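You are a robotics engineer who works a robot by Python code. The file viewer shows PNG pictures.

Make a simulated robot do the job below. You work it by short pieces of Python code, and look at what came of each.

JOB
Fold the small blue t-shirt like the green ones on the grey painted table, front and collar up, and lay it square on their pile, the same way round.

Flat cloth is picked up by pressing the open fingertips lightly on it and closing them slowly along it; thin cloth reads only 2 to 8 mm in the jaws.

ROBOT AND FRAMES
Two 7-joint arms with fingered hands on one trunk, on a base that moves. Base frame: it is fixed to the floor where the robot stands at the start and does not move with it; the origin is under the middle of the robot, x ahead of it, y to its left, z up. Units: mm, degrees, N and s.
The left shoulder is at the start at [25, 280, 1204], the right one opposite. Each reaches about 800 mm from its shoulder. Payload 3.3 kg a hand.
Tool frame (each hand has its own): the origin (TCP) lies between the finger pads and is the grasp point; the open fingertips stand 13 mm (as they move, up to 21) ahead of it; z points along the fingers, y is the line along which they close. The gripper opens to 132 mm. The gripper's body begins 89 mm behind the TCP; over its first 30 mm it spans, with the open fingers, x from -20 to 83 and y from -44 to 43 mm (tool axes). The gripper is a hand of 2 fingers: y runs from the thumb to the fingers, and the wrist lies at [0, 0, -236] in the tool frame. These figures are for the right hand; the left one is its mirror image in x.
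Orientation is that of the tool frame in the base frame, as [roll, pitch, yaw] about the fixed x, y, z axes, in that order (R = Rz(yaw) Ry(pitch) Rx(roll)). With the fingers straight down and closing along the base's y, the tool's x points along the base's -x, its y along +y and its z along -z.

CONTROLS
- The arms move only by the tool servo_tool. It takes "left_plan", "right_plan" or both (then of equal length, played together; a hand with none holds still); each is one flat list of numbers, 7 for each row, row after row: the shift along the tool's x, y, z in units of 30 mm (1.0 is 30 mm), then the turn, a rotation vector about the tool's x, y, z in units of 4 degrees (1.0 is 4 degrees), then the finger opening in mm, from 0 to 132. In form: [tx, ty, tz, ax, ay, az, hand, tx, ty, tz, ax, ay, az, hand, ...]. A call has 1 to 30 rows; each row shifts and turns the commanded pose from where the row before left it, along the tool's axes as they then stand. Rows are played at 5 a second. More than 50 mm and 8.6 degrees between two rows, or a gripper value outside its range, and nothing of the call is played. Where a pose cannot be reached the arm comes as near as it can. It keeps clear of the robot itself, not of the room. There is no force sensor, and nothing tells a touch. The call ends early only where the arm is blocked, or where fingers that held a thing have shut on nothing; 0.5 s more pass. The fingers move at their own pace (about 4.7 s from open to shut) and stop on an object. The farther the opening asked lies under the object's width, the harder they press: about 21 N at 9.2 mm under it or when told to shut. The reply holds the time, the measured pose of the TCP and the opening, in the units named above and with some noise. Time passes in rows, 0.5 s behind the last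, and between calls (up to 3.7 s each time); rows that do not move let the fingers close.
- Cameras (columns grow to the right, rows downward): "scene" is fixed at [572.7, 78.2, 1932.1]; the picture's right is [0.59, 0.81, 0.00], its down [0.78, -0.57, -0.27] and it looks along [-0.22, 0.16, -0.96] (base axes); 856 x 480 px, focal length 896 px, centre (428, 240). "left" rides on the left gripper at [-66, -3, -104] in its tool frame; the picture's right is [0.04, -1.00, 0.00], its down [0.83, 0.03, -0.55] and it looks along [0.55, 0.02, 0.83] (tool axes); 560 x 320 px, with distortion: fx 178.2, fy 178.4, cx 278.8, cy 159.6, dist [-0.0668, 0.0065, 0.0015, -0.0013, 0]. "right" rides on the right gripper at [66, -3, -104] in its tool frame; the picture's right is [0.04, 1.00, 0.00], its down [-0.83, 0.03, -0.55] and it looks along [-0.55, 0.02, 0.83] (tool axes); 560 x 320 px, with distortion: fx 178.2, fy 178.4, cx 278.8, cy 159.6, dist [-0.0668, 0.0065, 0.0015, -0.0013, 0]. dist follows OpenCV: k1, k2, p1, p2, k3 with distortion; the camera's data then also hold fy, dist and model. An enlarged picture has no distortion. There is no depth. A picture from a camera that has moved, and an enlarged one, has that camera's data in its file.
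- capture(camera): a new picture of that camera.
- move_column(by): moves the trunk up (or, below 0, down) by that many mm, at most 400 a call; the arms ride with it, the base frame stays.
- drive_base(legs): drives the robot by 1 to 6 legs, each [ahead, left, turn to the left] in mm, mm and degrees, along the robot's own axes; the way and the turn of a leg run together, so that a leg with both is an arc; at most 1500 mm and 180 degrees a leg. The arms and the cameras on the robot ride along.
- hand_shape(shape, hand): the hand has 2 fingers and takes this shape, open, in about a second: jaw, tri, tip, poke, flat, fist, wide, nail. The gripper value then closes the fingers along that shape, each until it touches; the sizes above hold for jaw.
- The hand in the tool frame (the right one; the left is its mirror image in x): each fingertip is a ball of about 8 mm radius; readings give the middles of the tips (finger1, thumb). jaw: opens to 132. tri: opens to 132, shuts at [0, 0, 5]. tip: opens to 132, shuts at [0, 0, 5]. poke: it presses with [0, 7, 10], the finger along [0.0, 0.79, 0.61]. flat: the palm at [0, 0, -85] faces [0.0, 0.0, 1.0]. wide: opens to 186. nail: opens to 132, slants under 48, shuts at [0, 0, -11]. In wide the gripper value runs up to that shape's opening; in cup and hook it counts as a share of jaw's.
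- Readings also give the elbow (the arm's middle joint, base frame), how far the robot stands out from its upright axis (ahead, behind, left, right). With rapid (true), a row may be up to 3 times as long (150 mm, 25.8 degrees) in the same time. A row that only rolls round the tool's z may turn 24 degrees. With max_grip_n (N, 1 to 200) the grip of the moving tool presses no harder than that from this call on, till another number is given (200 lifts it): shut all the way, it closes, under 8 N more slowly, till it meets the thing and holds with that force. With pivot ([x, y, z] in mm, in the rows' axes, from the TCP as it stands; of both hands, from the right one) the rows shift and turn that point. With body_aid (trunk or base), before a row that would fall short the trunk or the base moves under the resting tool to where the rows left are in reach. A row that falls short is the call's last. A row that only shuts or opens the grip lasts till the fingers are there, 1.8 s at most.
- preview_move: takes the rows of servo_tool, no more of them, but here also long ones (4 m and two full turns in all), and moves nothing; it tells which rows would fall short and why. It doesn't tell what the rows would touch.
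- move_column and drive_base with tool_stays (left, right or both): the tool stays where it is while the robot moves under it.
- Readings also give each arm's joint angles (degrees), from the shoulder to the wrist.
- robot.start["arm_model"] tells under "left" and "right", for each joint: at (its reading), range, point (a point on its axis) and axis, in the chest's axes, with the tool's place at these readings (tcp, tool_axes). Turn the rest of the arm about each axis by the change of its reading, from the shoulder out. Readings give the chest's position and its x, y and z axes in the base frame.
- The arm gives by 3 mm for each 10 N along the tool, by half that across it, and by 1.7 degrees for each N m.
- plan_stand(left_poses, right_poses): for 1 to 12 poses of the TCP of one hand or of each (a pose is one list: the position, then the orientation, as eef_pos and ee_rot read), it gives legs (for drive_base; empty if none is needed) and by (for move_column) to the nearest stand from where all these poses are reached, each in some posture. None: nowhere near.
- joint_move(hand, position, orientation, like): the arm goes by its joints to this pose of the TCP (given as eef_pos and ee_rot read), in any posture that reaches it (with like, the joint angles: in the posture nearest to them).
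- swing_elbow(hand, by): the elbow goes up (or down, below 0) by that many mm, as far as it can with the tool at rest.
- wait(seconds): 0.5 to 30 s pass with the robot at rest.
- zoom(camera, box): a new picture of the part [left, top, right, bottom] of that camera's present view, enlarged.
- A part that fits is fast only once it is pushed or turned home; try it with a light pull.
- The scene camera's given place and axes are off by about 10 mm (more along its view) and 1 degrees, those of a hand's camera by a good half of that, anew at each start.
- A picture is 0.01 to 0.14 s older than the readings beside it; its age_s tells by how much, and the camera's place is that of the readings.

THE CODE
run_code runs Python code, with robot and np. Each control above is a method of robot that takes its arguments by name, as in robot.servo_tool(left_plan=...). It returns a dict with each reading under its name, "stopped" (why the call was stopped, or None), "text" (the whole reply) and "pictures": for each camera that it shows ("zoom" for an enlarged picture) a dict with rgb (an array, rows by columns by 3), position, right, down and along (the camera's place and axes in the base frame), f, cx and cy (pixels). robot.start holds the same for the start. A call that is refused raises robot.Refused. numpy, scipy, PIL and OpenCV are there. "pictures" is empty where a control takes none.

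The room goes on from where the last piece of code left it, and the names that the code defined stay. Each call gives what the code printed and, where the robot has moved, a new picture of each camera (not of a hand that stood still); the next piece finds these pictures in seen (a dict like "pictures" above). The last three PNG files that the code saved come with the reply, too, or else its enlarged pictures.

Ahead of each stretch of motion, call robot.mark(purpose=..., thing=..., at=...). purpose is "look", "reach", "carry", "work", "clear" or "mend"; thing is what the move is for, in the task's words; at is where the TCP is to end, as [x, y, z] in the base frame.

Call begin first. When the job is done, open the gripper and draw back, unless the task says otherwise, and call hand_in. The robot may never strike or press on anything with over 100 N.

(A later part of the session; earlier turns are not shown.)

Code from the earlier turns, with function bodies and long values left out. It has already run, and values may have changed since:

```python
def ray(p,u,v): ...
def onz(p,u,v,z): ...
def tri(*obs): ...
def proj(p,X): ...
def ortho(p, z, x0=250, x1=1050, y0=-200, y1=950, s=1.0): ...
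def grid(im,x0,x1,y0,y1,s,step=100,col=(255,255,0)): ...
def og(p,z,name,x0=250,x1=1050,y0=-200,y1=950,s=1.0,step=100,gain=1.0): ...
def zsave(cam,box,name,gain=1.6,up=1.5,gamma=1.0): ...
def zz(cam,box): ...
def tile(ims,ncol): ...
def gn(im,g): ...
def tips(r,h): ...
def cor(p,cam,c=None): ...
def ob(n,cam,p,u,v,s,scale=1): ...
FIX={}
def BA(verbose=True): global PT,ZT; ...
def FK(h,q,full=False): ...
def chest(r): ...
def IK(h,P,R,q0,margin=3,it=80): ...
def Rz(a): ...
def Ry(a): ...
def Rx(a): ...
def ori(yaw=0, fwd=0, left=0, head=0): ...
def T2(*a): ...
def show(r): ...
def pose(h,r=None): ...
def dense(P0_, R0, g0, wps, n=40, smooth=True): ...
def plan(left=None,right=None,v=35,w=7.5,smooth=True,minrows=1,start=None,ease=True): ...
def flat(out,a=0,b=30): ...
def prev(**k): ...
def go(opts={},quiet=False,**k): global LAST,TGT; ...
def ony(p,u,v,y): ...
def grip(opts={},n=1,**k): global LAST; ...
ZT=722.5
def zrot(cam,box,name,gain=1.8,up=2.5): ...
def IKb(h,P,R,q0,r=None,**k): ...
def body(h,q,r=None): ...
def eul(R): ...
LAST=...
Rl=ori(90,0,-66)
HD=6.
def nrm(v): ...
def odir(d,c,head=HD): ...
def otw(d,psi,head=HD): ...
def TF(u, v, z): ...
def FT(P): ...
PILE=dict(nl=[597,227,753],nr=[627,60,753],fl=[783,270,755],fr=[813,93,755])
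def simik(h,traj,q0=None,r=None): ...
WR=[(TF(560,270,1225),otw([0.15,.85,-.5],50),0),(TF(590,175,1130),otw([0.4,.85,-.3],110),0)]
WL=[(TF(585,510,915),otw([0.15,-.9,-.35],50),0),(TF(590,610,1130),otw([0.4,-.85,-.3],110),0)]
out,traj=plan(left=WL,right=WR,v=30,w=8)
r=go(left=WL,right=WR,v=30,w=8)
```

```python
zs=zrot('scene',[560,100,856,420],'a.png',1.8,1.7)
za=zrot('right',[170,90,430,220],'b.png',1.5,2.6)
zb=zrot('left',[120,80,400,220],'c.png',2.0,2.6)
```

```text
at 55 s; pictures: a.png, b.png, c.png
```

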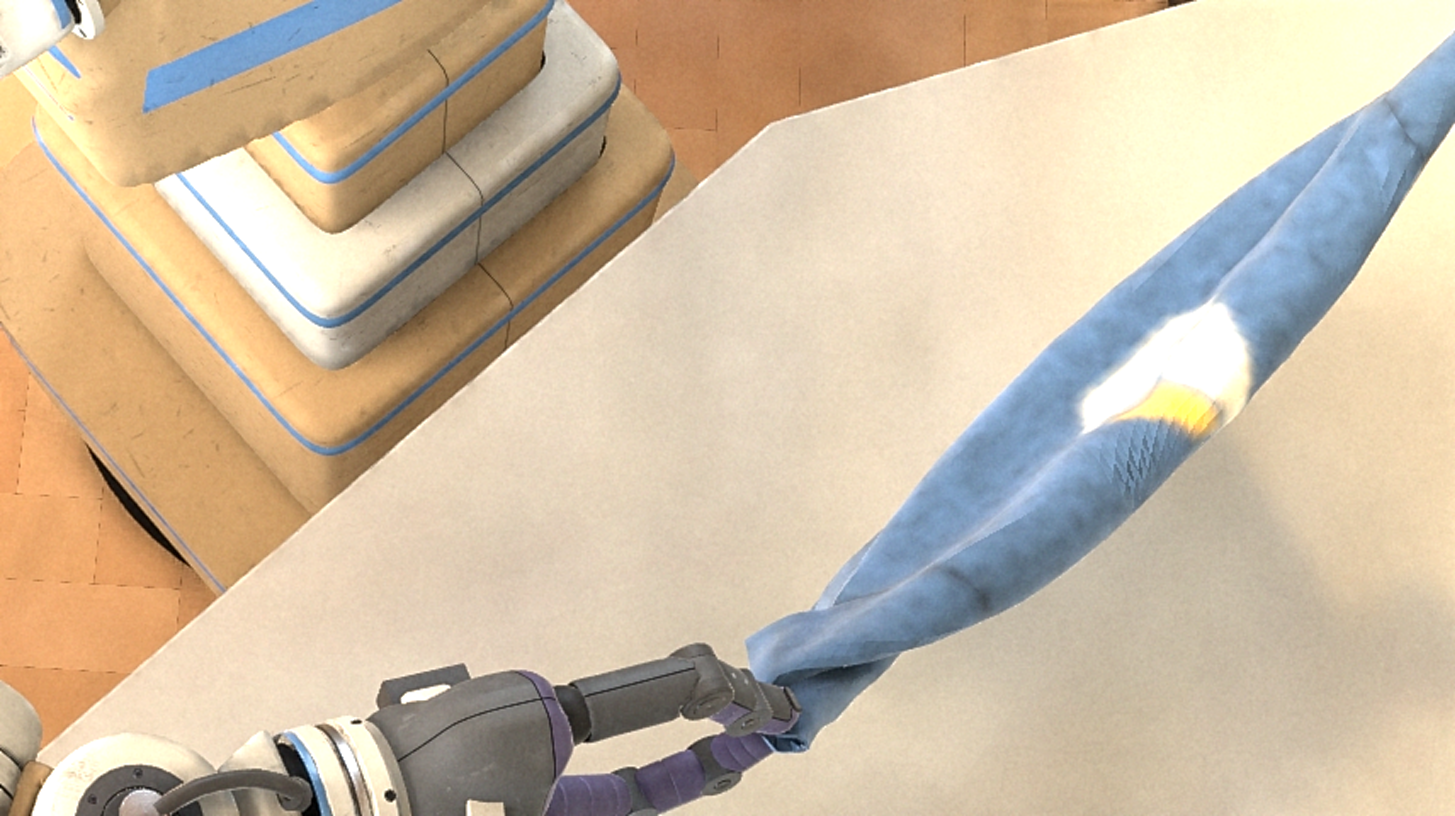

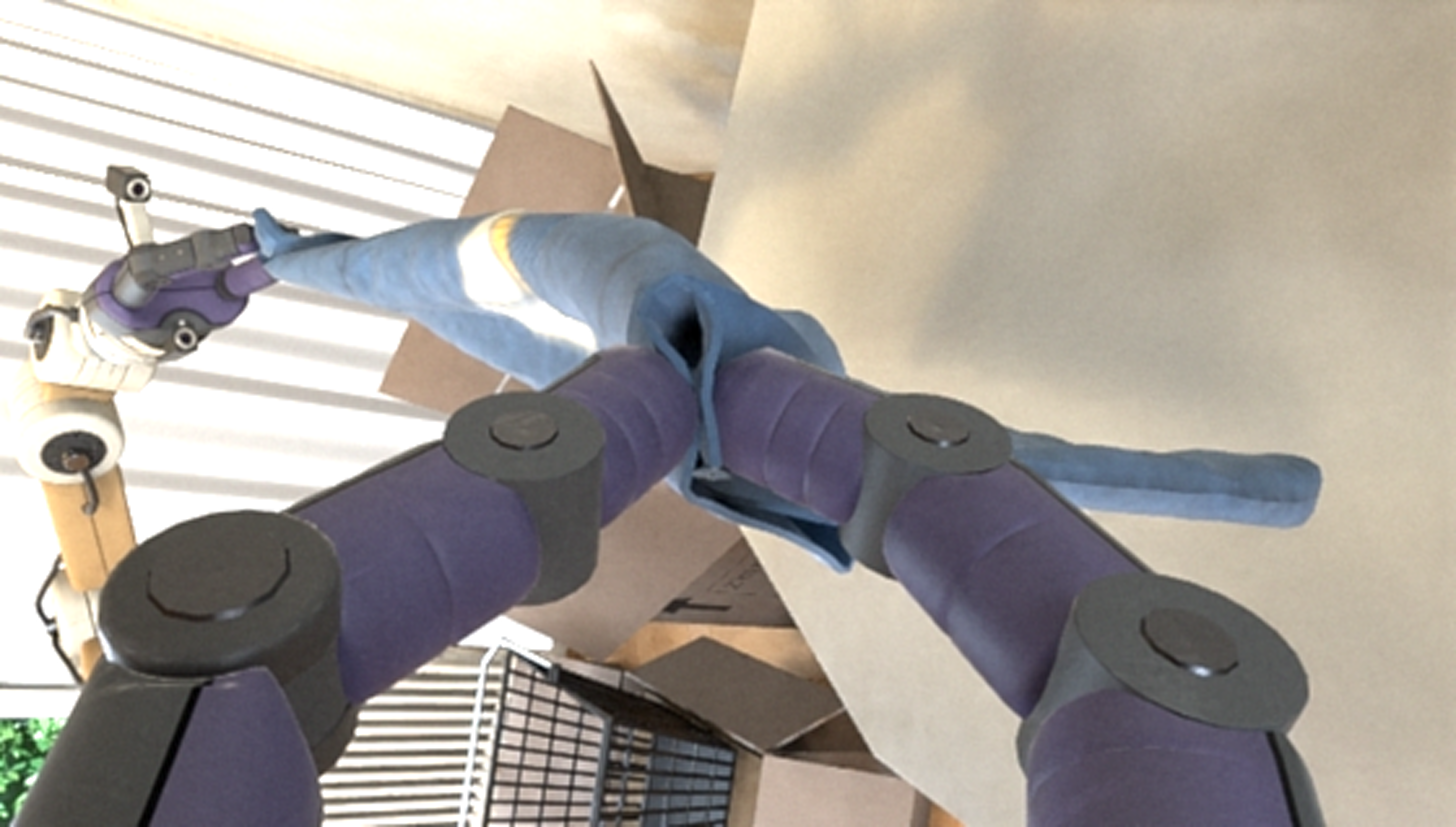

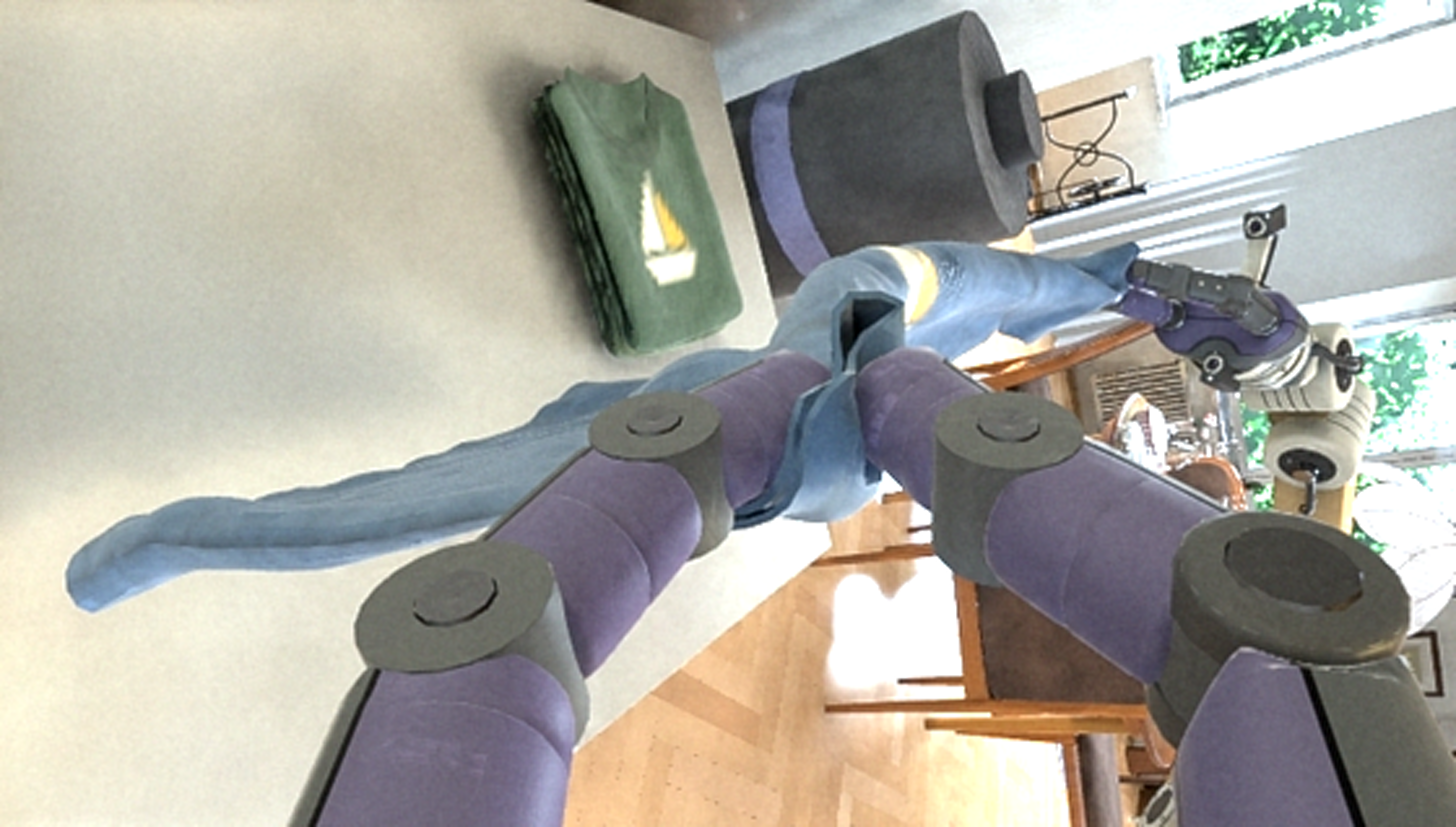

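```python
def onv(p,u,v,vv,ax=1):
    o,d=ray(p,u,v);o=Rz(-HD)@o;d=Rz(-HD)@d;return (o+d*(vv-o[ax])/d[ax]).round(0)
for vv in (240,255,270): print('R hem corner',onv(cor(za,'right'),1318/2.6,490/2.6,vv))
for vv in (520,535,550): print('L hem corner',onv(cor(zb,'left'),75/2.6,590/2.6,vv))
print('mast base',FT(T2((za,'right',508,215,2.6),(zb,'left',915,250,2.6))[0]))
print('yellow',FT(T2((za,'right',503,240,2.6),(zb,'left',925,280,2.6),(zs,'scene',1190,405,1.7))[0]))
print(FT(tips(LAST,'left').mean(0)),FT(tips(LAST,'right').mean(0)))
print(LAST['text'])
```

```text
R hem corner [593. 240. 842.]
R hem corner [592. 255. 811.]
R hem corner [591. 270. 780.]
L hem corner [562. 520. 681.]
L hem corner [565. 535. 719.]
L hem corner [568. 550. 758.]
mast base [ 622.3  393.8 1072.4]
yellow [ 611.9  393.8 1073.2]
[ 590.8  603.3 1129.4] [ 592.5  174.8 1117.9]
time_s: 48.7
left_eef_pos: [521.7, 667.6, 1130.8]
left_ee_rot: [-108.8, 19.2, -155.0]
left_grip_width: 0.0
left_shape: jaw
left_fingertips: [[0.3, 7.4, 7.3], [0.6, -9.0, 5.9]]
left_joint angles: [130.5, 72.3, -108.7, 103.4, -25.7, 39.1, -106.1]
left_elbow: [150.0, 937.0, 1164.0]
right_eef_pos: [567.7, 237.1, 1129.7]
right_ee_rot: [-108.6, -18.7, -13.4]
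right_grip_width: 6.7
right_shape: jaw
right_fingertips: [[-0.8, 20.1, 3.6], [-0.2, 3.6, 3.2]]
right_joint angles: [138.9, 66.0, -122.6, 109.5, -13.5, 30.3, -97.3]
right_elbow: [277.0, -142.0, 1192.0]
left joints allow a turn about the tool's z of: [70.0, -280.0]
right joints allow a turn about the tool's z of: [270.0, -80.0]
trunk travel left (down, up): [-385.0, 376.0]
robot x, y, heading: [78.4, 378.8, 6.1]
stands out: [500.0, 290.0, 620.0, 610.0]
chest position: [95.9, 379.2, 1102.9]
chest axes: [[0.9926, 0.1047, -0.0621], [-0.105, 0.9945, -0.0002], [0.0617, 0.0067, 0.9981]]
at 55 s; pictures: none, as the robot has not moved
```

```python
vc=398;hw=222
def both(u,z,d,psi,hw,g=0,vc=vc,zr=0):
    return (TF(u,vc+hw,z),otw([d[0],-d[1],d[2]],psi),g),(TF(u,vc-hw,z+zr),otw(d,psi),g)
W=[both(700,1105,[.65,.7,-.3],120,220,zr=8),both(772,1062,[.75,.6,-.28],130,222,zr=8)]
W2=[both(600,900,[.45,.75,-.45],155,222,zr=5),both(430,748,[.25,.8,-.55],175,222)]
WL=[w[0] for w in W+W2];WR=[w[1] for w in W+W2]
out,traj=plan(left=WL,right=WR,v=28,w=8)
for h in traj: print(simik(h,traj[h])[::4].round())
r=prev(left=WL,right=WR,v=28,w=8)
```

```text
[[ 130.   72. -109.  102.  -25.   40. -107.    1.]
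 [ 123.   63. -111.   94.  -19.   25. -108.    0.]
 [ 112.   51. -113.   81.   -8.   14. -115.    0.]
 [ 112.   58. -122.   89.   -1.   22. -144.    0.]
 [ 117.   65. -138.  102.    2.   23. -169.    0.]
 [ 122.   63. -144.  113.   -9.   16. -169.  366.]
 [ 123.   56. -144.  137.  -25.  -14. -169.  608.]]
[[ 138.   65. -123.  109.  -13.   30.  -97.    0.]
 [ 131.   54. -123.   99.   -9.   16.  -98.    0.]
 [ 120.   43. -125.   86.   -1.    5. -105.    0.]
 [ 119.   49. -135.   95.    8.   12. -135.    0.]
 [ 120.   55. -144.  108.    9.   11. -162.    0.]
 [ 121.   55. -144.  118.   -3.    6. -169.  259.]
 [ 118.   45. -144.  135.  -15.  -18. -169.  497.]]
26 rows: left hand would fall short: row 17, 18, 19, 20, 21, 22, 23, 24, 25, 26 (row 17: joint 3, 7 at its end (1 is at the shoulder); short by 8.0 mm and 2.0 degrees; another posture of the arm reaches the last pose; with body_aid the robot looks for a place from which the rows are in reach)
right hand would fall short: row 18, 19, 20, 21, 22, 23, 24, 25, 26 (row 18: joint 3, 7 at its end (1 is at the shoulder); short by 18.0 mm and 2.0 degrees; another posture of the arm reaches the last pose; with body_aid the robot looks for a place from which the rows are in reach)
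left fingertips at the last pose, as now bent (base frame): [[370.0, 659.0, 745.0], [355.0, 654.0, 744.0]]
right fingertips at the last pose, as now bent (base frame): [[431.0, 220.0, 747.0], [415.0, 221.0, 746.0]]
at 59 s; pictures: scene
```

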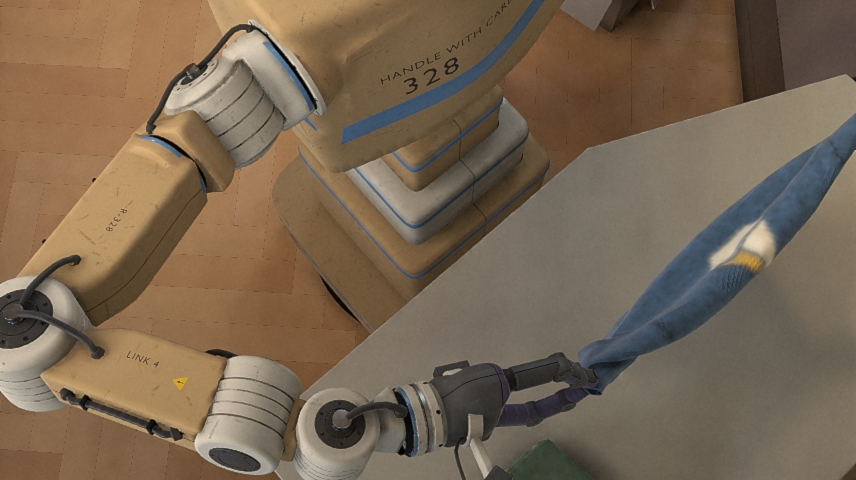

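```python
W=[both(700,1105,[.65,.7,-.3],115,220,zr=8),both(772,1062,[.75,.6,-.28],120,222,zr=8)]
W2=[both(600,900,[.45,.78,-.4],128,222,zr=8),both(432,756,[.25,.85,-.45],130,222,zr=6)]
WL=[w[0] for w in W+W2];WR=[w[1] for w in W+W2]
out,traj=plan(left=WL,right=WR,v=28,w=8)
for h in traj: print(simik(h,traj[h])[::5].round())
r=prev(left=WL,right=WR,v=28,w=8)
```

```text
[[ 130.   72. -109.  102.  -25.   40. -107.    1.]
 [ 120.   60. -111.   91.  -17.   20. -104.    0.]
 [ 109.   56. -115.   84.   -5.   21. -116.    0.]
 [ 106.   68. -123.  100.   -2.   24. -138.    0.]
 [  99.   75. -132.  108.    1.   27. -160.    0.]
 [  88.   71. -144.  103.   15.   36. -169.  115.]]
[[ 138.   65. -123.  109.  -13.   30.  -97.    0.]
 [ 129.   51. -123.   96.   -8.   12.  -93.    0.]
 [ 117.   47. -127.   90.    3.   11. -107.    0.]
 [ 115.   58. -136.  107.    8.   12. -130.    0.]
 [ 106.   64. -144.  116.   11.   14. -154.    1.]
 [  91.   65. -144.  115.   12.   18. -169.   81.]]
25 rows: left hand would fall short: row 24, 25 (row 24: joint 3, 7 at its end (1 is at the shoulder); short by 16.0 mm and 1.0 degrees; another posture of the arm reaches the last pose; with body_aid the robot looks for a place from which the rows are in reach)
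right hand would fall short: row 25 (row 25: joint 3, 7 at its end (1 is at the shoulder); short by 14.0 mm and 1.0 degrees; another posture of the arm reaches the last pose; with body_aid the robot looks for a place from which the rows are in reach)
left fingertips at the last pose, as now bent (base frame): [[371.0, 661.0, 748.0], [362.0, 652.0, 758.0]]
right fingertips at the last pose, as now bent (base frame): [[427.0, 214.0, 747.0], [416.0, 220.0, 757.0]]
at 63 s; pictures: scene
```

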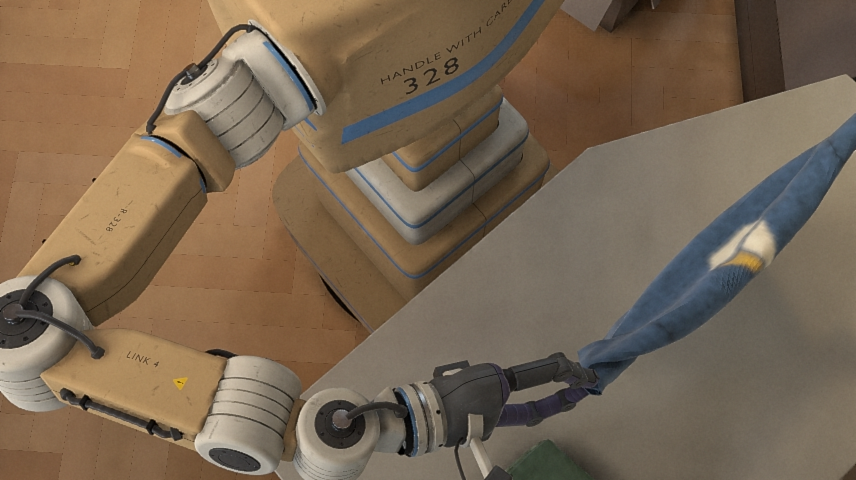

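```python
W=[both(700,1105,[.65,.7,-.3],112,220,zr=8),both(772,1062,[.75,.6,-.28],112,222,zr=8)]
W2=[both(600,900,[.48,.76,-.38],112,222,zr=10),both(432,756,[.3,.85,-.42],110,222,zr=8)]
WL=[w[0] for w in W+W2];WR=[w[1] for w in W+W2]
r=prev(left=WL,right=WR,v=28,w=8)
if 'every row is in reach' in r['text']:
    robot.mark(purpose='work',thing='small blue t-shirt: lay it face down on the table',at=W2[-1][0][0].round().tolist())
    r=go(left=[w[0] for w in W],right=[w[1] for w in W],v=22)
    PH=r['pictures']
```

```text
25 rows: every row is in reach
left fingertips at the last pose, as now bent (base frame): [[368.0, 660.0, 746.0], [365.0, 653.0, 760.0]]
right fingertips at the last pose, as now bent (base frame): [[419.0, 214.0, 744.0], [415.0, 220.0, 758.0]]
t 69.8 stopped None
left [702.4, 698.0, 1061.7] [-106.8, 15.4, -127.1] w 0.0 q [111.8, 53.0, -110.2, 84.2, -10.1, 11.5, -97.5] el [248.0, 895.0, 1156.0]
right [749.1, 257.2, 1071.0] [-106.8, -15.5, -40.5] w 6.7 q [118.8, 44.5, -120.8, 87.8, -4.0, 3.6, -88.3] el [369.0, -62.0, 1187.0]
base [78.4, 378.8, 6.1] chest [97.1, 379.5, 1103.5]
left err [-0.6  0.7 -0.3] 0.2
right err [-0.3  1.5  1. ] 0.2
at 70 s; pictures: scene, right, left
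```

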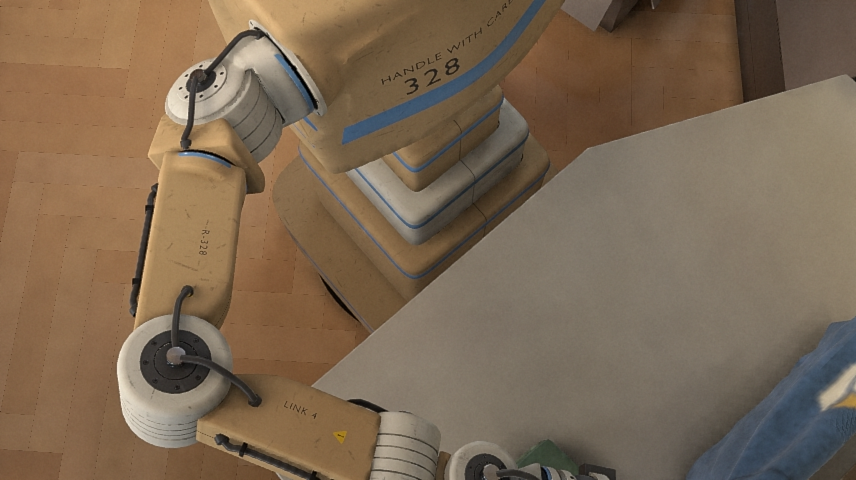

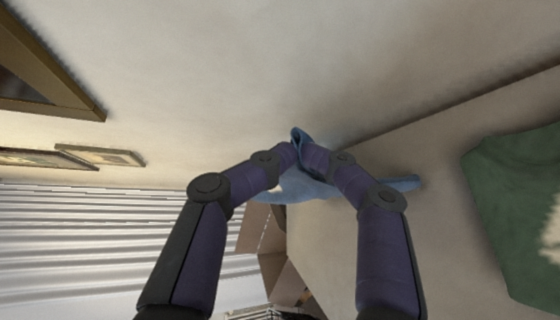

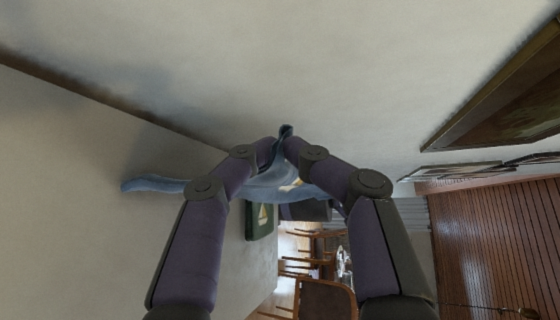

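```python
za=zrot('right',[370,150,470,210],'b.png',1.5,1.6)
zb=zrot('left',[100,150,210,215],'c.png',2.0,1.6)
og(cor(seen['scene'],'scene'),ZT,'a.png',x0=500,x1=900,y0=200,y1=750,s=1.5,step=50,gain=1.5)
```

```text
at 75 s; pictures: b.png, c.png, a.png
```

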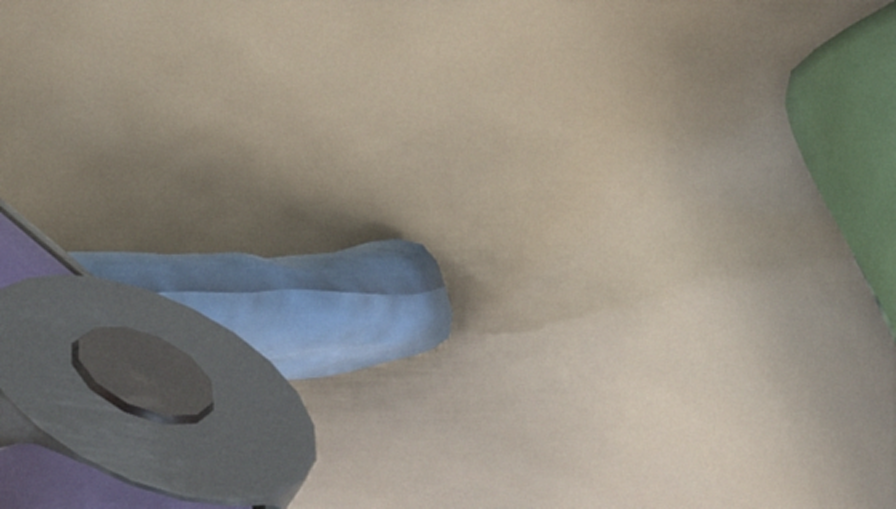

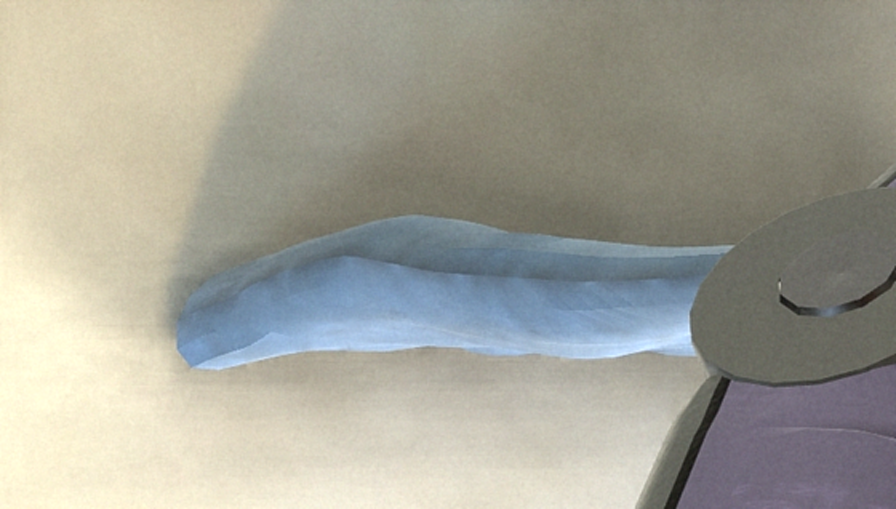

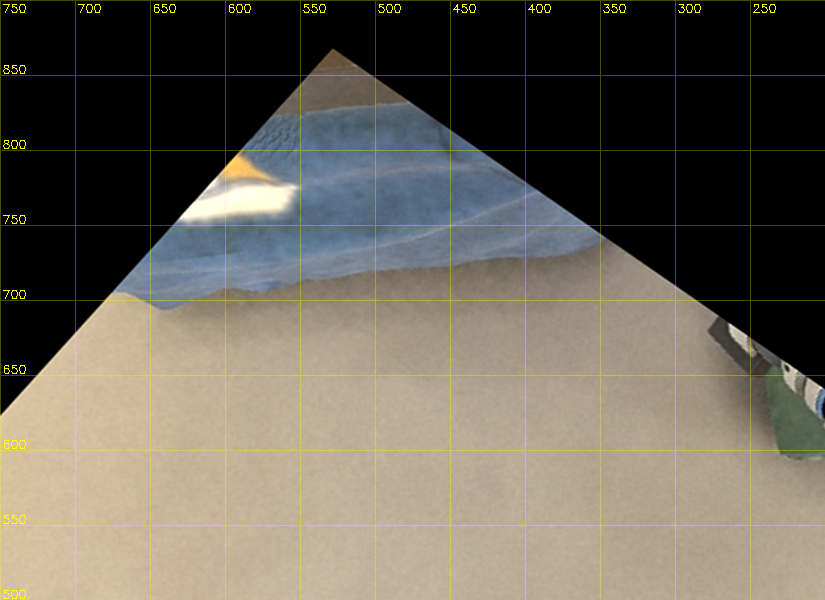

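```python
W2=[both(722,1046,[.68,.64,-.3],112,222,zr=8),both(590,915,[.48,.76,-.38],112,222,zr=10),both(432,756,[.3,.85,-.42],110,222,zr=8)]
robot.mark(purpose='work',thing='small blue t-shirt: lay it face down on the table',at=W2[-1][0][0].round().tolist())
r=go(left=[w[0] for w in W2],right=[w[1] for w in W2],v=26)
def ogT(p,z,name,u0=300,u1=900,v0=80,v1=760,s=2.0,step=50,gain=1.6):
    q=dict(p);R=Rz(-HD)
    for k in('position','right','down','along'): q[k]=R@np.array(p[k])
    og(q,z,name,u0,u1,v0,v1,s,step,gain)
zs=zz('scene',[380,140,856,480]);ogT(cor(zs,'scene'),ZT+5,'a.png')
```

```text
t 79.2 stopped None
left [363.2, 663.6, 756.7] [-116.7, 19.5, -164.3] w 0.0 q [74.1, 79.7, -125.4, 110.6, 5.5, 29.5, -156.0] el [118.0, 947.0, 1063.0]
right [412.1, 219.0, 762.9] [-116.8, -19.6, -3.8] w 6.7 q [72.0, 73.5, -123.7, 118.3, 7.8, 16.0, -154.6] el [262.0, -159.0, 1050.0]
base [78.4, 378.8, 6.1] chest [95.0, 379.1, 1103.0]
left err [-1.6  1.8  0.7] 0.3
right err [ 0.9 -1.2 -1.1] 0.2
at 80 s; pictures: scene, right, left, a.png
```

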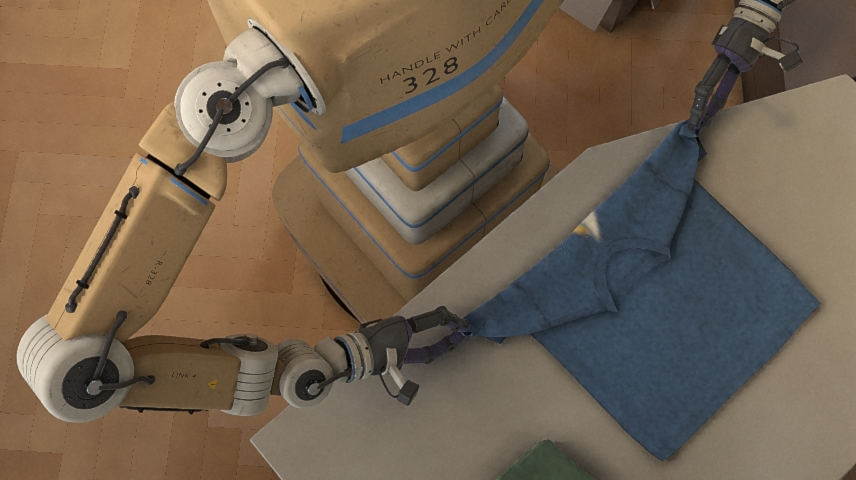

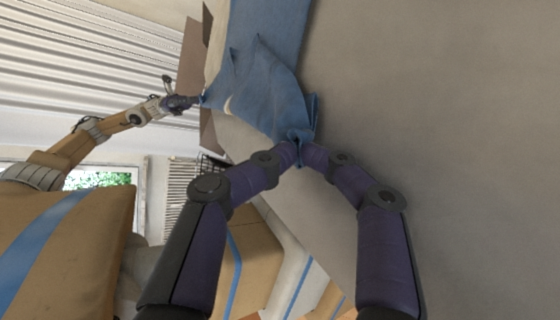

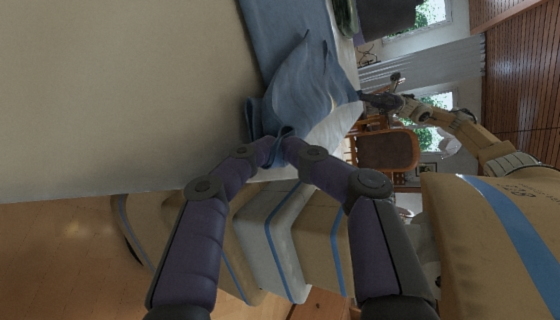

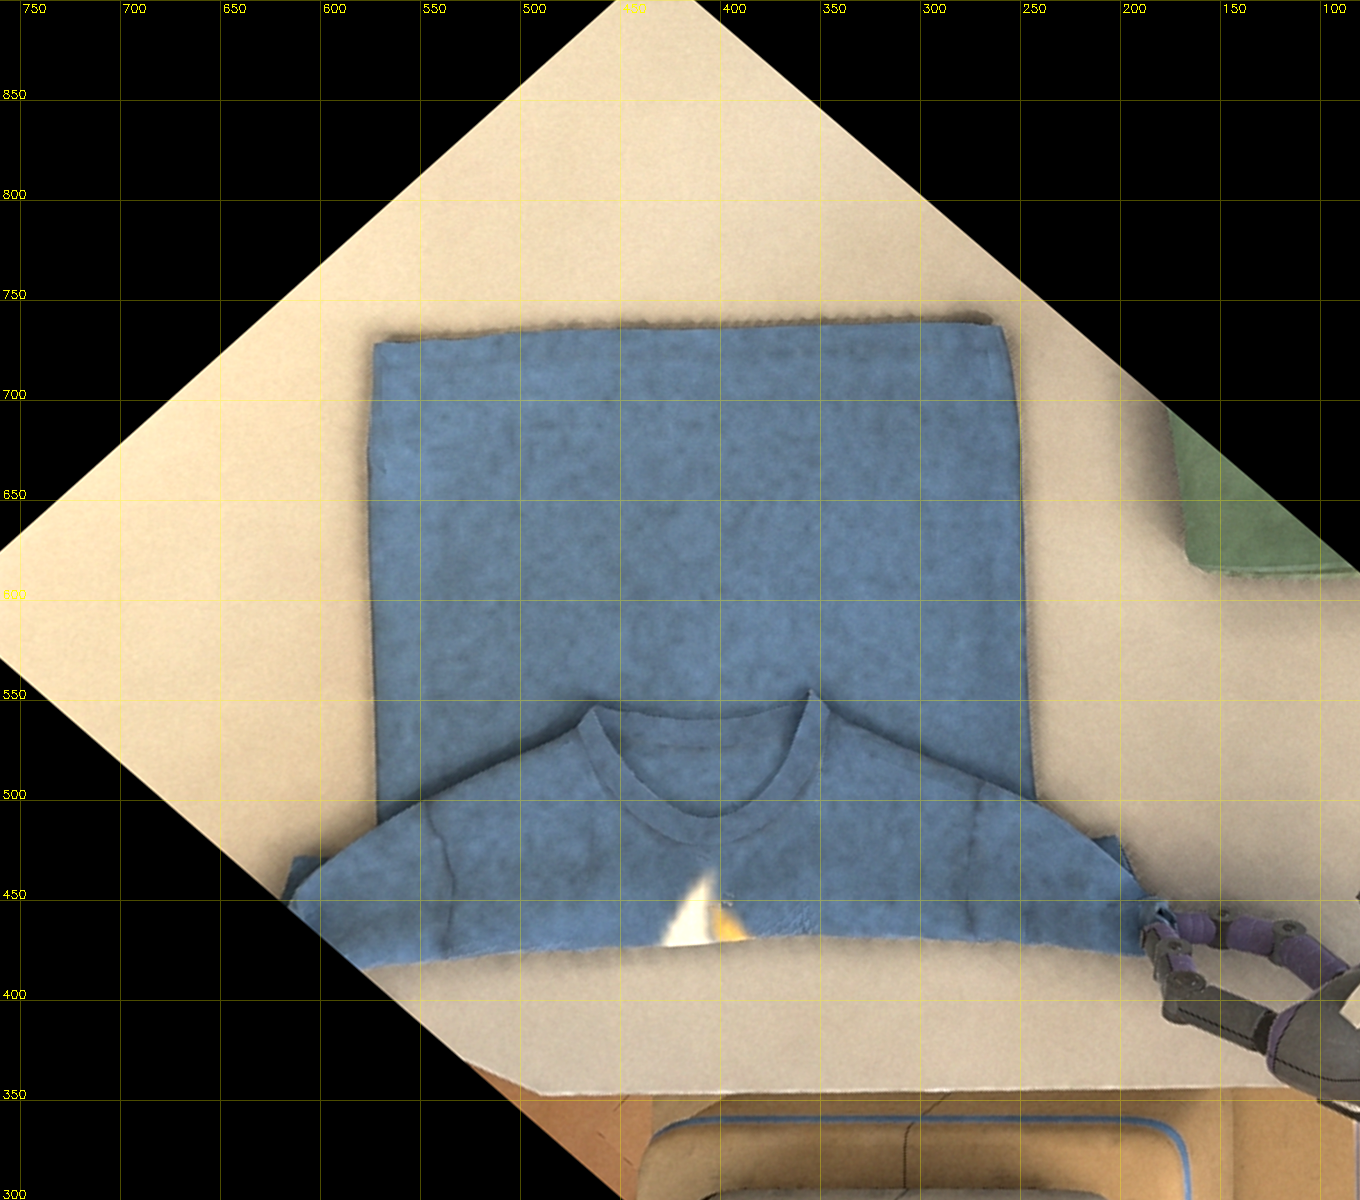

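```python
robot.mark(purpose='clear',thing='small blue t-shirt, cuffs',at=TF(425,650,775).round().tolist())
r=grip(left=30,right=30)
W=[both(425,772,[.3,.85,-.42],108,250,g=34,zr=4),both(455,835,[.15,.65,-.75],40,225,g=40)]
r=prev(left=[w[0] for w in W],right=[w[1] for w in W])
if 'every row is in reach' in r['text']:
    r=go(left=[w[0] for w in W],right=[w[1] for w in W],v=25,w=8.3)
    zs=zz('scene',[400,80,856,480]);ogT(cor(zs,'scene'),ZT+5,'a.png')
```

```text
t 81.0 stopped None
left [363.4, 663.6, 757.0] [-116.8, 19.5, -164.4] w 31.9 q [74.2, 79.7, -125.4, 110.7, 5.4, 29.5, -156.0] el [118.0, 947.0, 1063.0]
right [412.3, 218.9, 763.2] [-116.8, -19.6, -3.8] w 29.6 q [72.1, 73.5, -123.7, 118.3, 7.7, 16.0, -154.6] el [262.0, -159.0, 1050.0]
base [78.4, 378.8, 6.1] chest [94.9, 379.1, 1103.0]
12 rows: every row is in reach
left fingertips at the last pose, as now bent (base frame): [[368.0, 667.0, 822.0], [410.0, 660.0, 841.0]]
right fingertips at the last pose, as now bent (base frame): [[416.0, 215.0, 821.0], [455.0, 231.0, 840.0]]
t 84.0 stopped None
left [387.1, 667.0, 835.0] [-151.9, -32.0, -115.8] w 40.3 q [95.4, 79.3, -101.4, 124.6, -46.0, 16.3, -65.1] el [134.0, 947.0, 1100.0]
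right [434.2, 219.5, 834.6] [-151.9, 32.0, -52.0] w 38.6 q [99.5, 69.6, -108.3, 129.9, -39.3, 6.5, -54.5] el [295.0, -147.0, 1108.0]
base [78.4, 378.8, 6.1] chest [95.3, 379.2, 1103.3]
left err [-0.3 -0.1  0. ] 0.3
right err [-0.2 -0.1 -0.4] 0.2
at 84 s; pictures: scene, right, left, a.png
```

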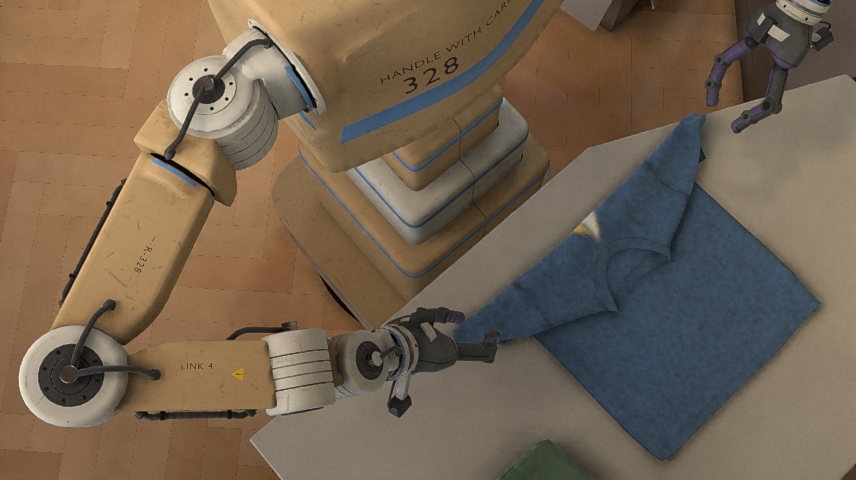

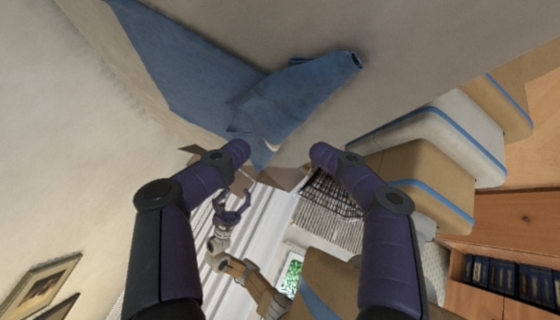

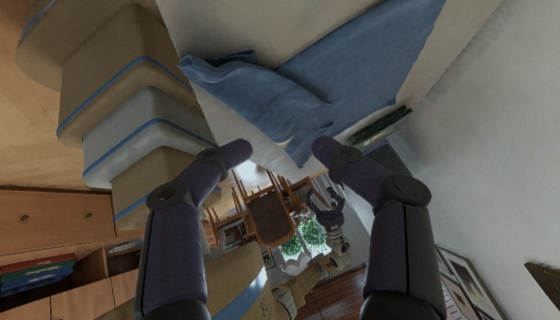

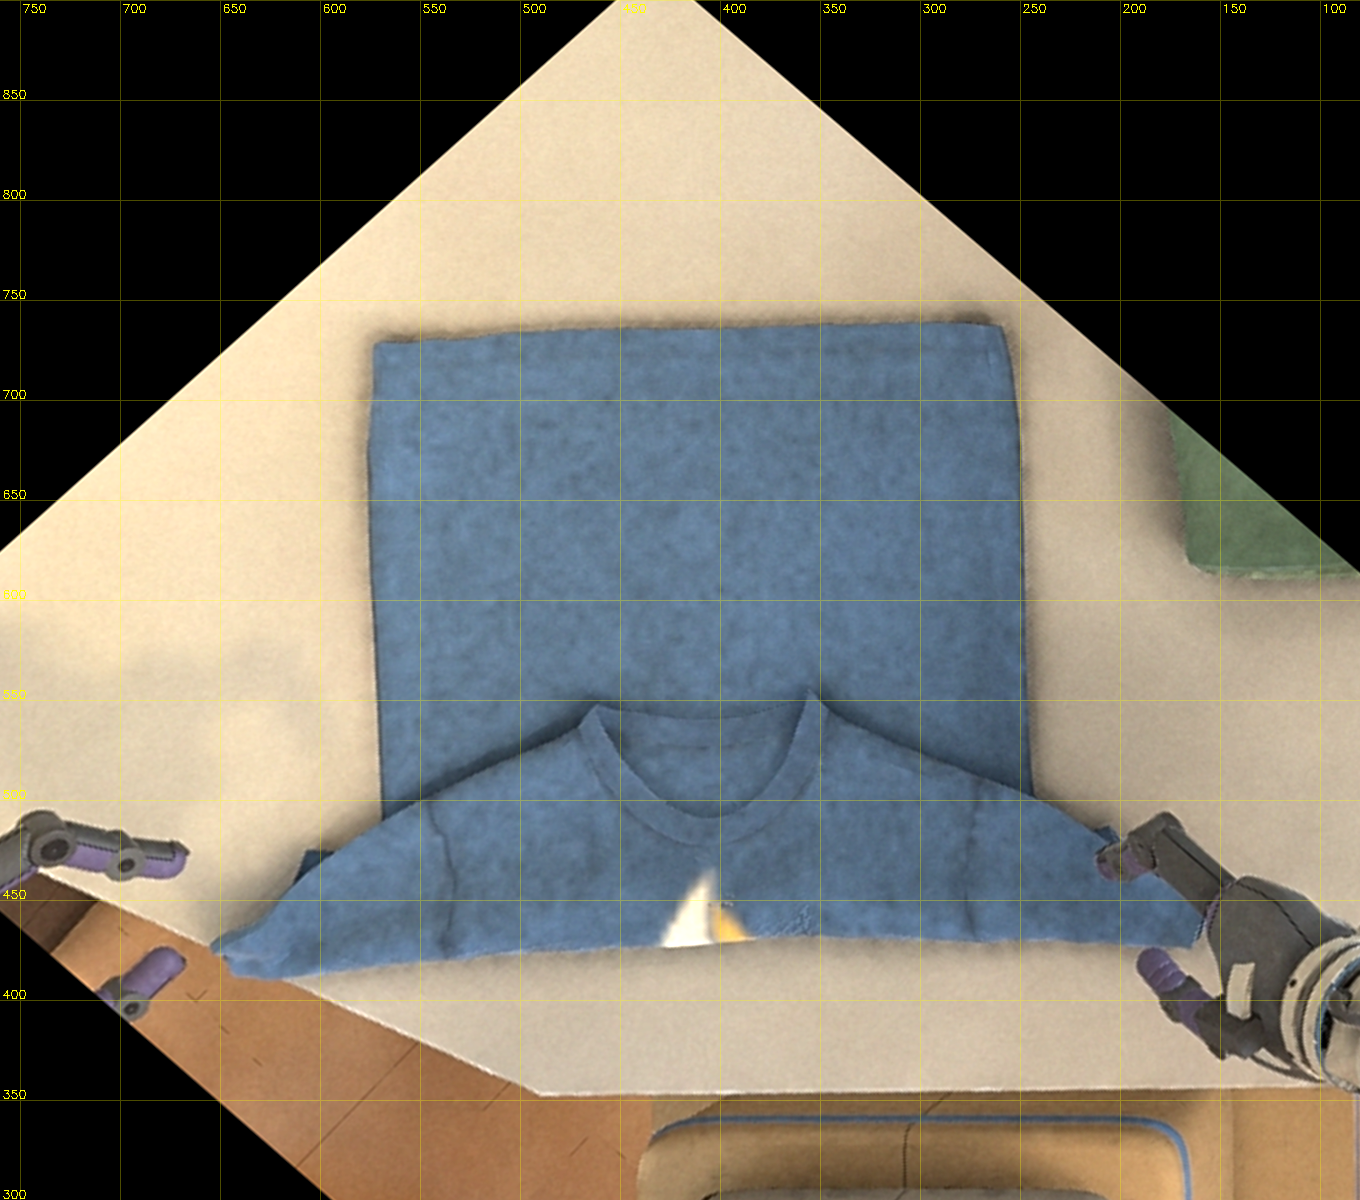

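```python
za=zrot('right',[200,40,380,175],'b.png',1.8,2.6)
zb=zrot('left',[170,35,370,175],'c.png',2.6,2.6)
zs=zrot('scene',[440,100,740,360],'a.png',2.0,1.8)
```

```text
at 84 s; pictures: b.png, c.png, a.png
```

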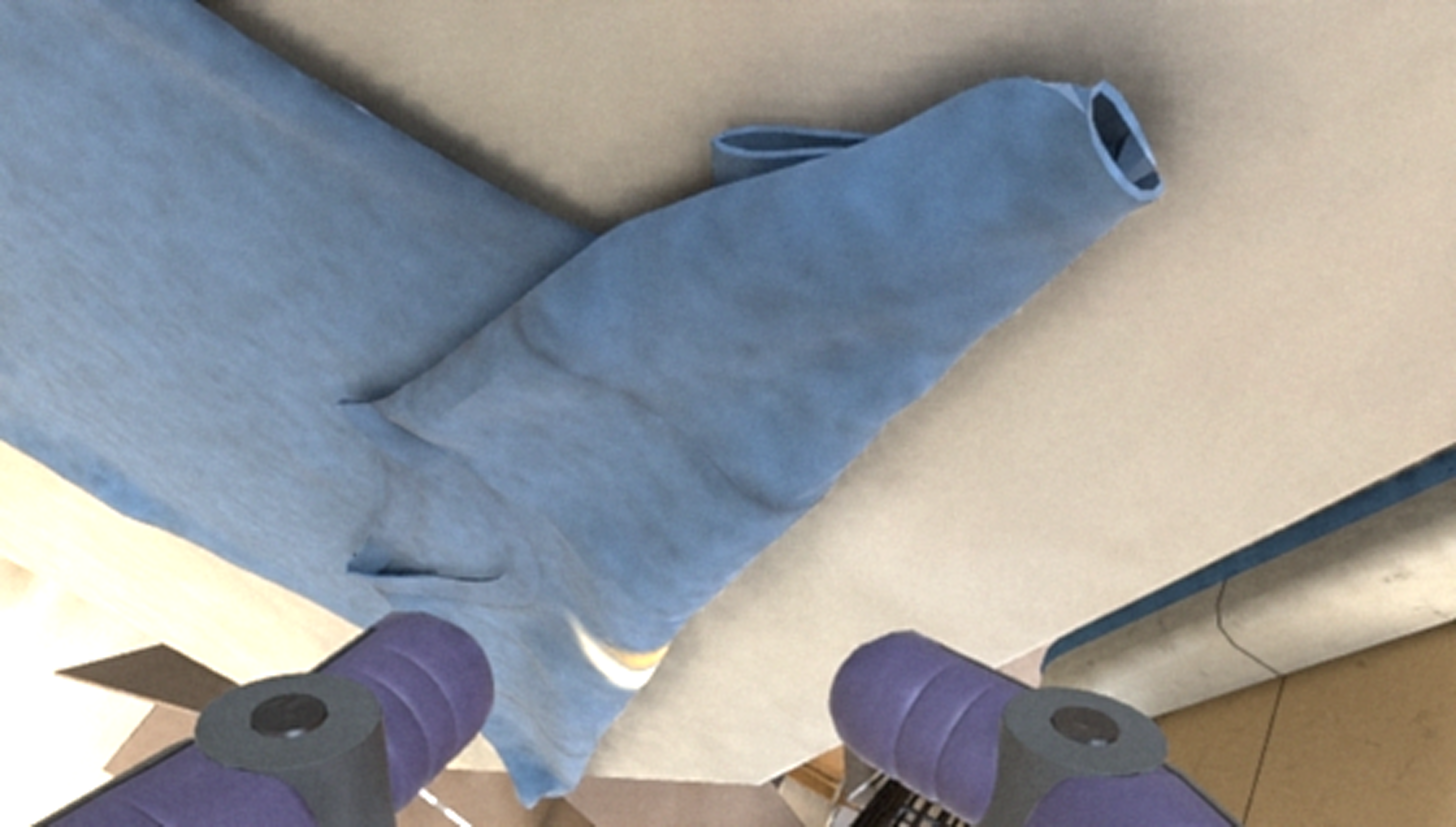

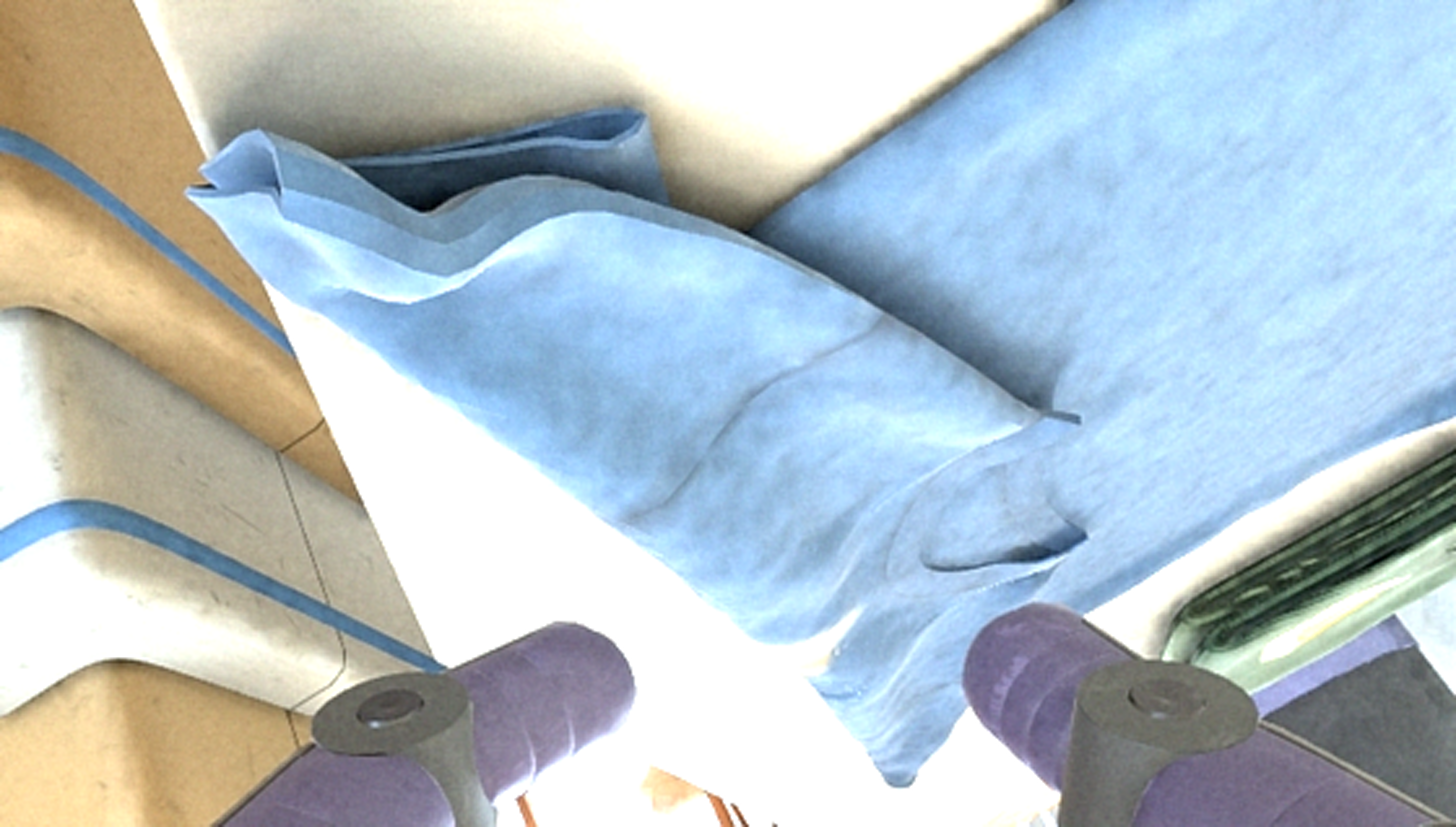

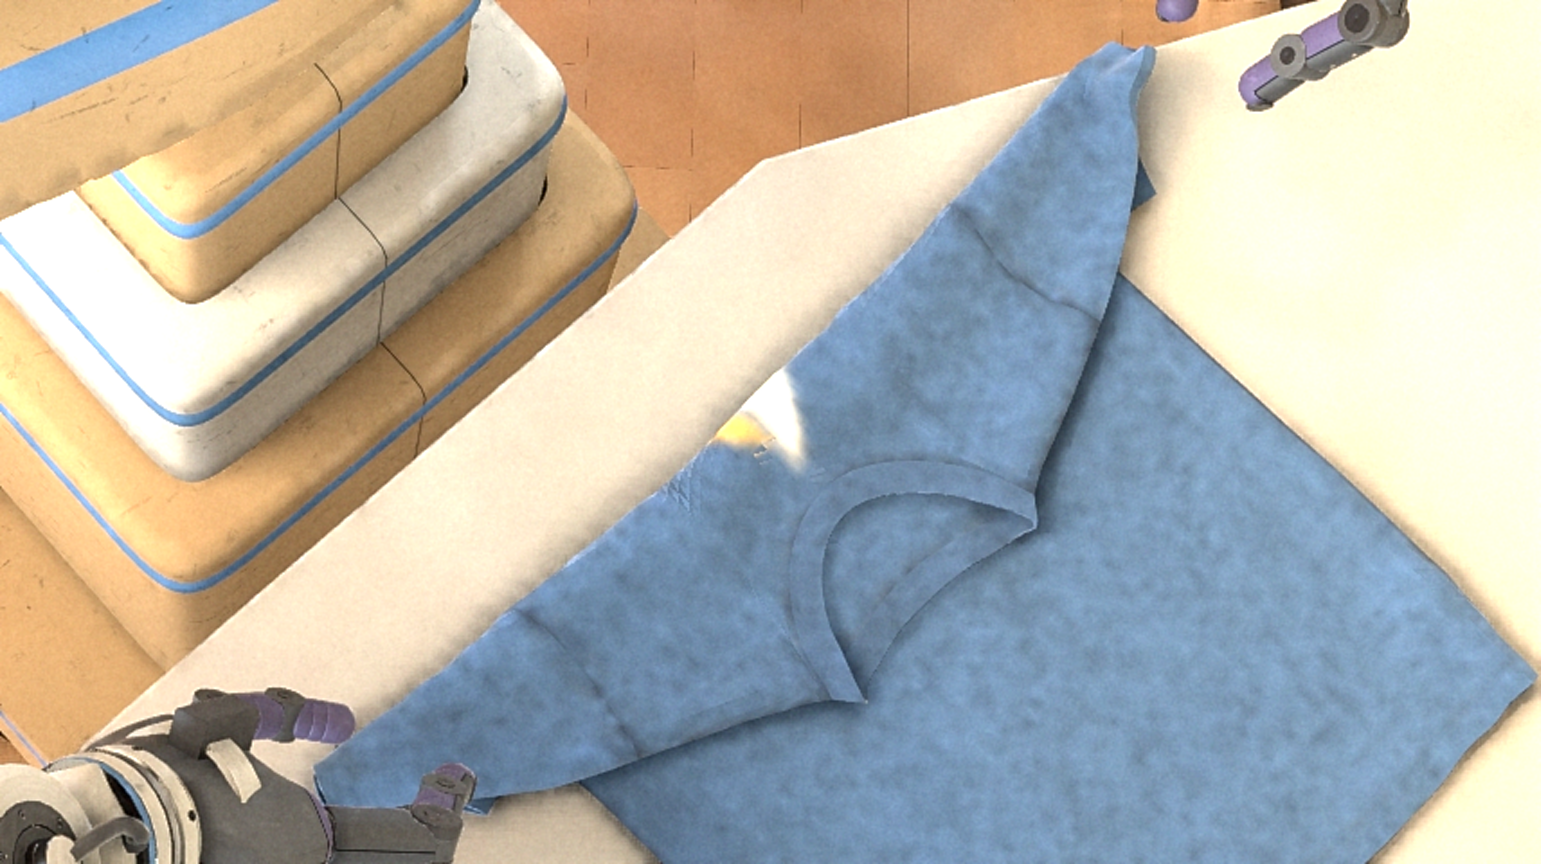

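```python
ob('nR','scene',zs,866,702,3,1.8);ob('nR','right',za,340,402,2,2.6);ob('nR','left',zb,1087,538,2,2.6)
ob('nL','scene',zs,1036,527,3,1.8);ob('nL','right',za,348,570,2,2.6);ob('nL','left',zb,1080,418,2,2.6)
ob('uL','scene',zs,1155,193,3,1.8);ob('uL','left',zb,643,115,4,2.6)
ob('TB','right',za,757,784,3,2.6)
FIX['lt3']=tips(LAST,'left')[1];ob('lt3','scene',zs,1259,90,6,1.8)
BA()
for n in('nR','nL','uL'): print(n,FT(PT[n]))
def T3(*a):
    x,e=T2(*a);return FT(x),e
print('shR',T3((zs,'scene',640,757,1.8),(za,'right',515,305,2.6)))
print('shL',T3((zs,'scene',1099,322,1.8),(zb,'left',885,318,2.6)))
print('ridge R',T3((zs,'scene',520,607,1.8),(za,'right',795,510,2.6)))
print('ridge L',T3((zs,'scene',955,205,1.8),(zb,'left',630,522,2.6)))
print('collar base R',T3((zs,'scene',828,699,1.8),(za,'right',380,403,2.6)))
print('collar base L',T3((zs,'scene',1033,495,1.8),(zb,'left',1035,412,2.6)))
print('uR',T3((zs,'scene',487,813,1.8),(za,'right',713,143,2.6)))
```

```text
{'scene': array([ -3.77,   6.74, -11.96,   0.17,  -1.14,  -1.07]), 'left': array([-1.06,  0.36,  4.59, -0.67,  0.12, -0.05]), 'right': array([-0.9 , -1.53,  5.76, -0.72, -0.07, -0.21])} zt 720.2 +- 1.6
Bt [623.7 300.7 735.4]
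TA [370.8 -97.7 720.3]
TB [297.9 526.4 720.2]
TC [424.  912.7 720.3]
TD [914.9 -34.9 720.2]
a [430.  416.6 726.7]
b [405.9 389.7 724.2]
c [438.3 393.7 765.4]
e [493.1 211.5 728.8]
f [528.  214.7 727.6]
h [507.1 240.2 774.7]
k [516.  407.2 772.7]
nL [496.9 513.3 738.9]
nR [515.1 409.8 731.8]
uL [409.3 654.6 724.7]
[('Bt', 'r', [1.8, 0.8])]
nR [555.1 353.7 731.8]
nL [547.8 458.5 738.9]
uL [475.4 608.2 724.7]
shR (array([511.8, 268.6, 730.8]), [0.3, 0.3])
shL (array([502. , 542.8, 735.8]), [0.2, 0.2])
ridge R (array([432.9, 273.1, 734.6]), [0.2, 0.2])
ridge L (array([426.5, 532.1, 739.3]), [2.2, 2.2])
collar base R (array([543.8, 344.2, 729.6]), [0.6, 0.6])
collar base L (array([537. , 467.8, 734.4]), [0.7, 0.7])
uR (array([487.2, 206.6, 724.8]), [0.1, 0.1])
at 84 s; pictures: none, as the robot has not moved
```

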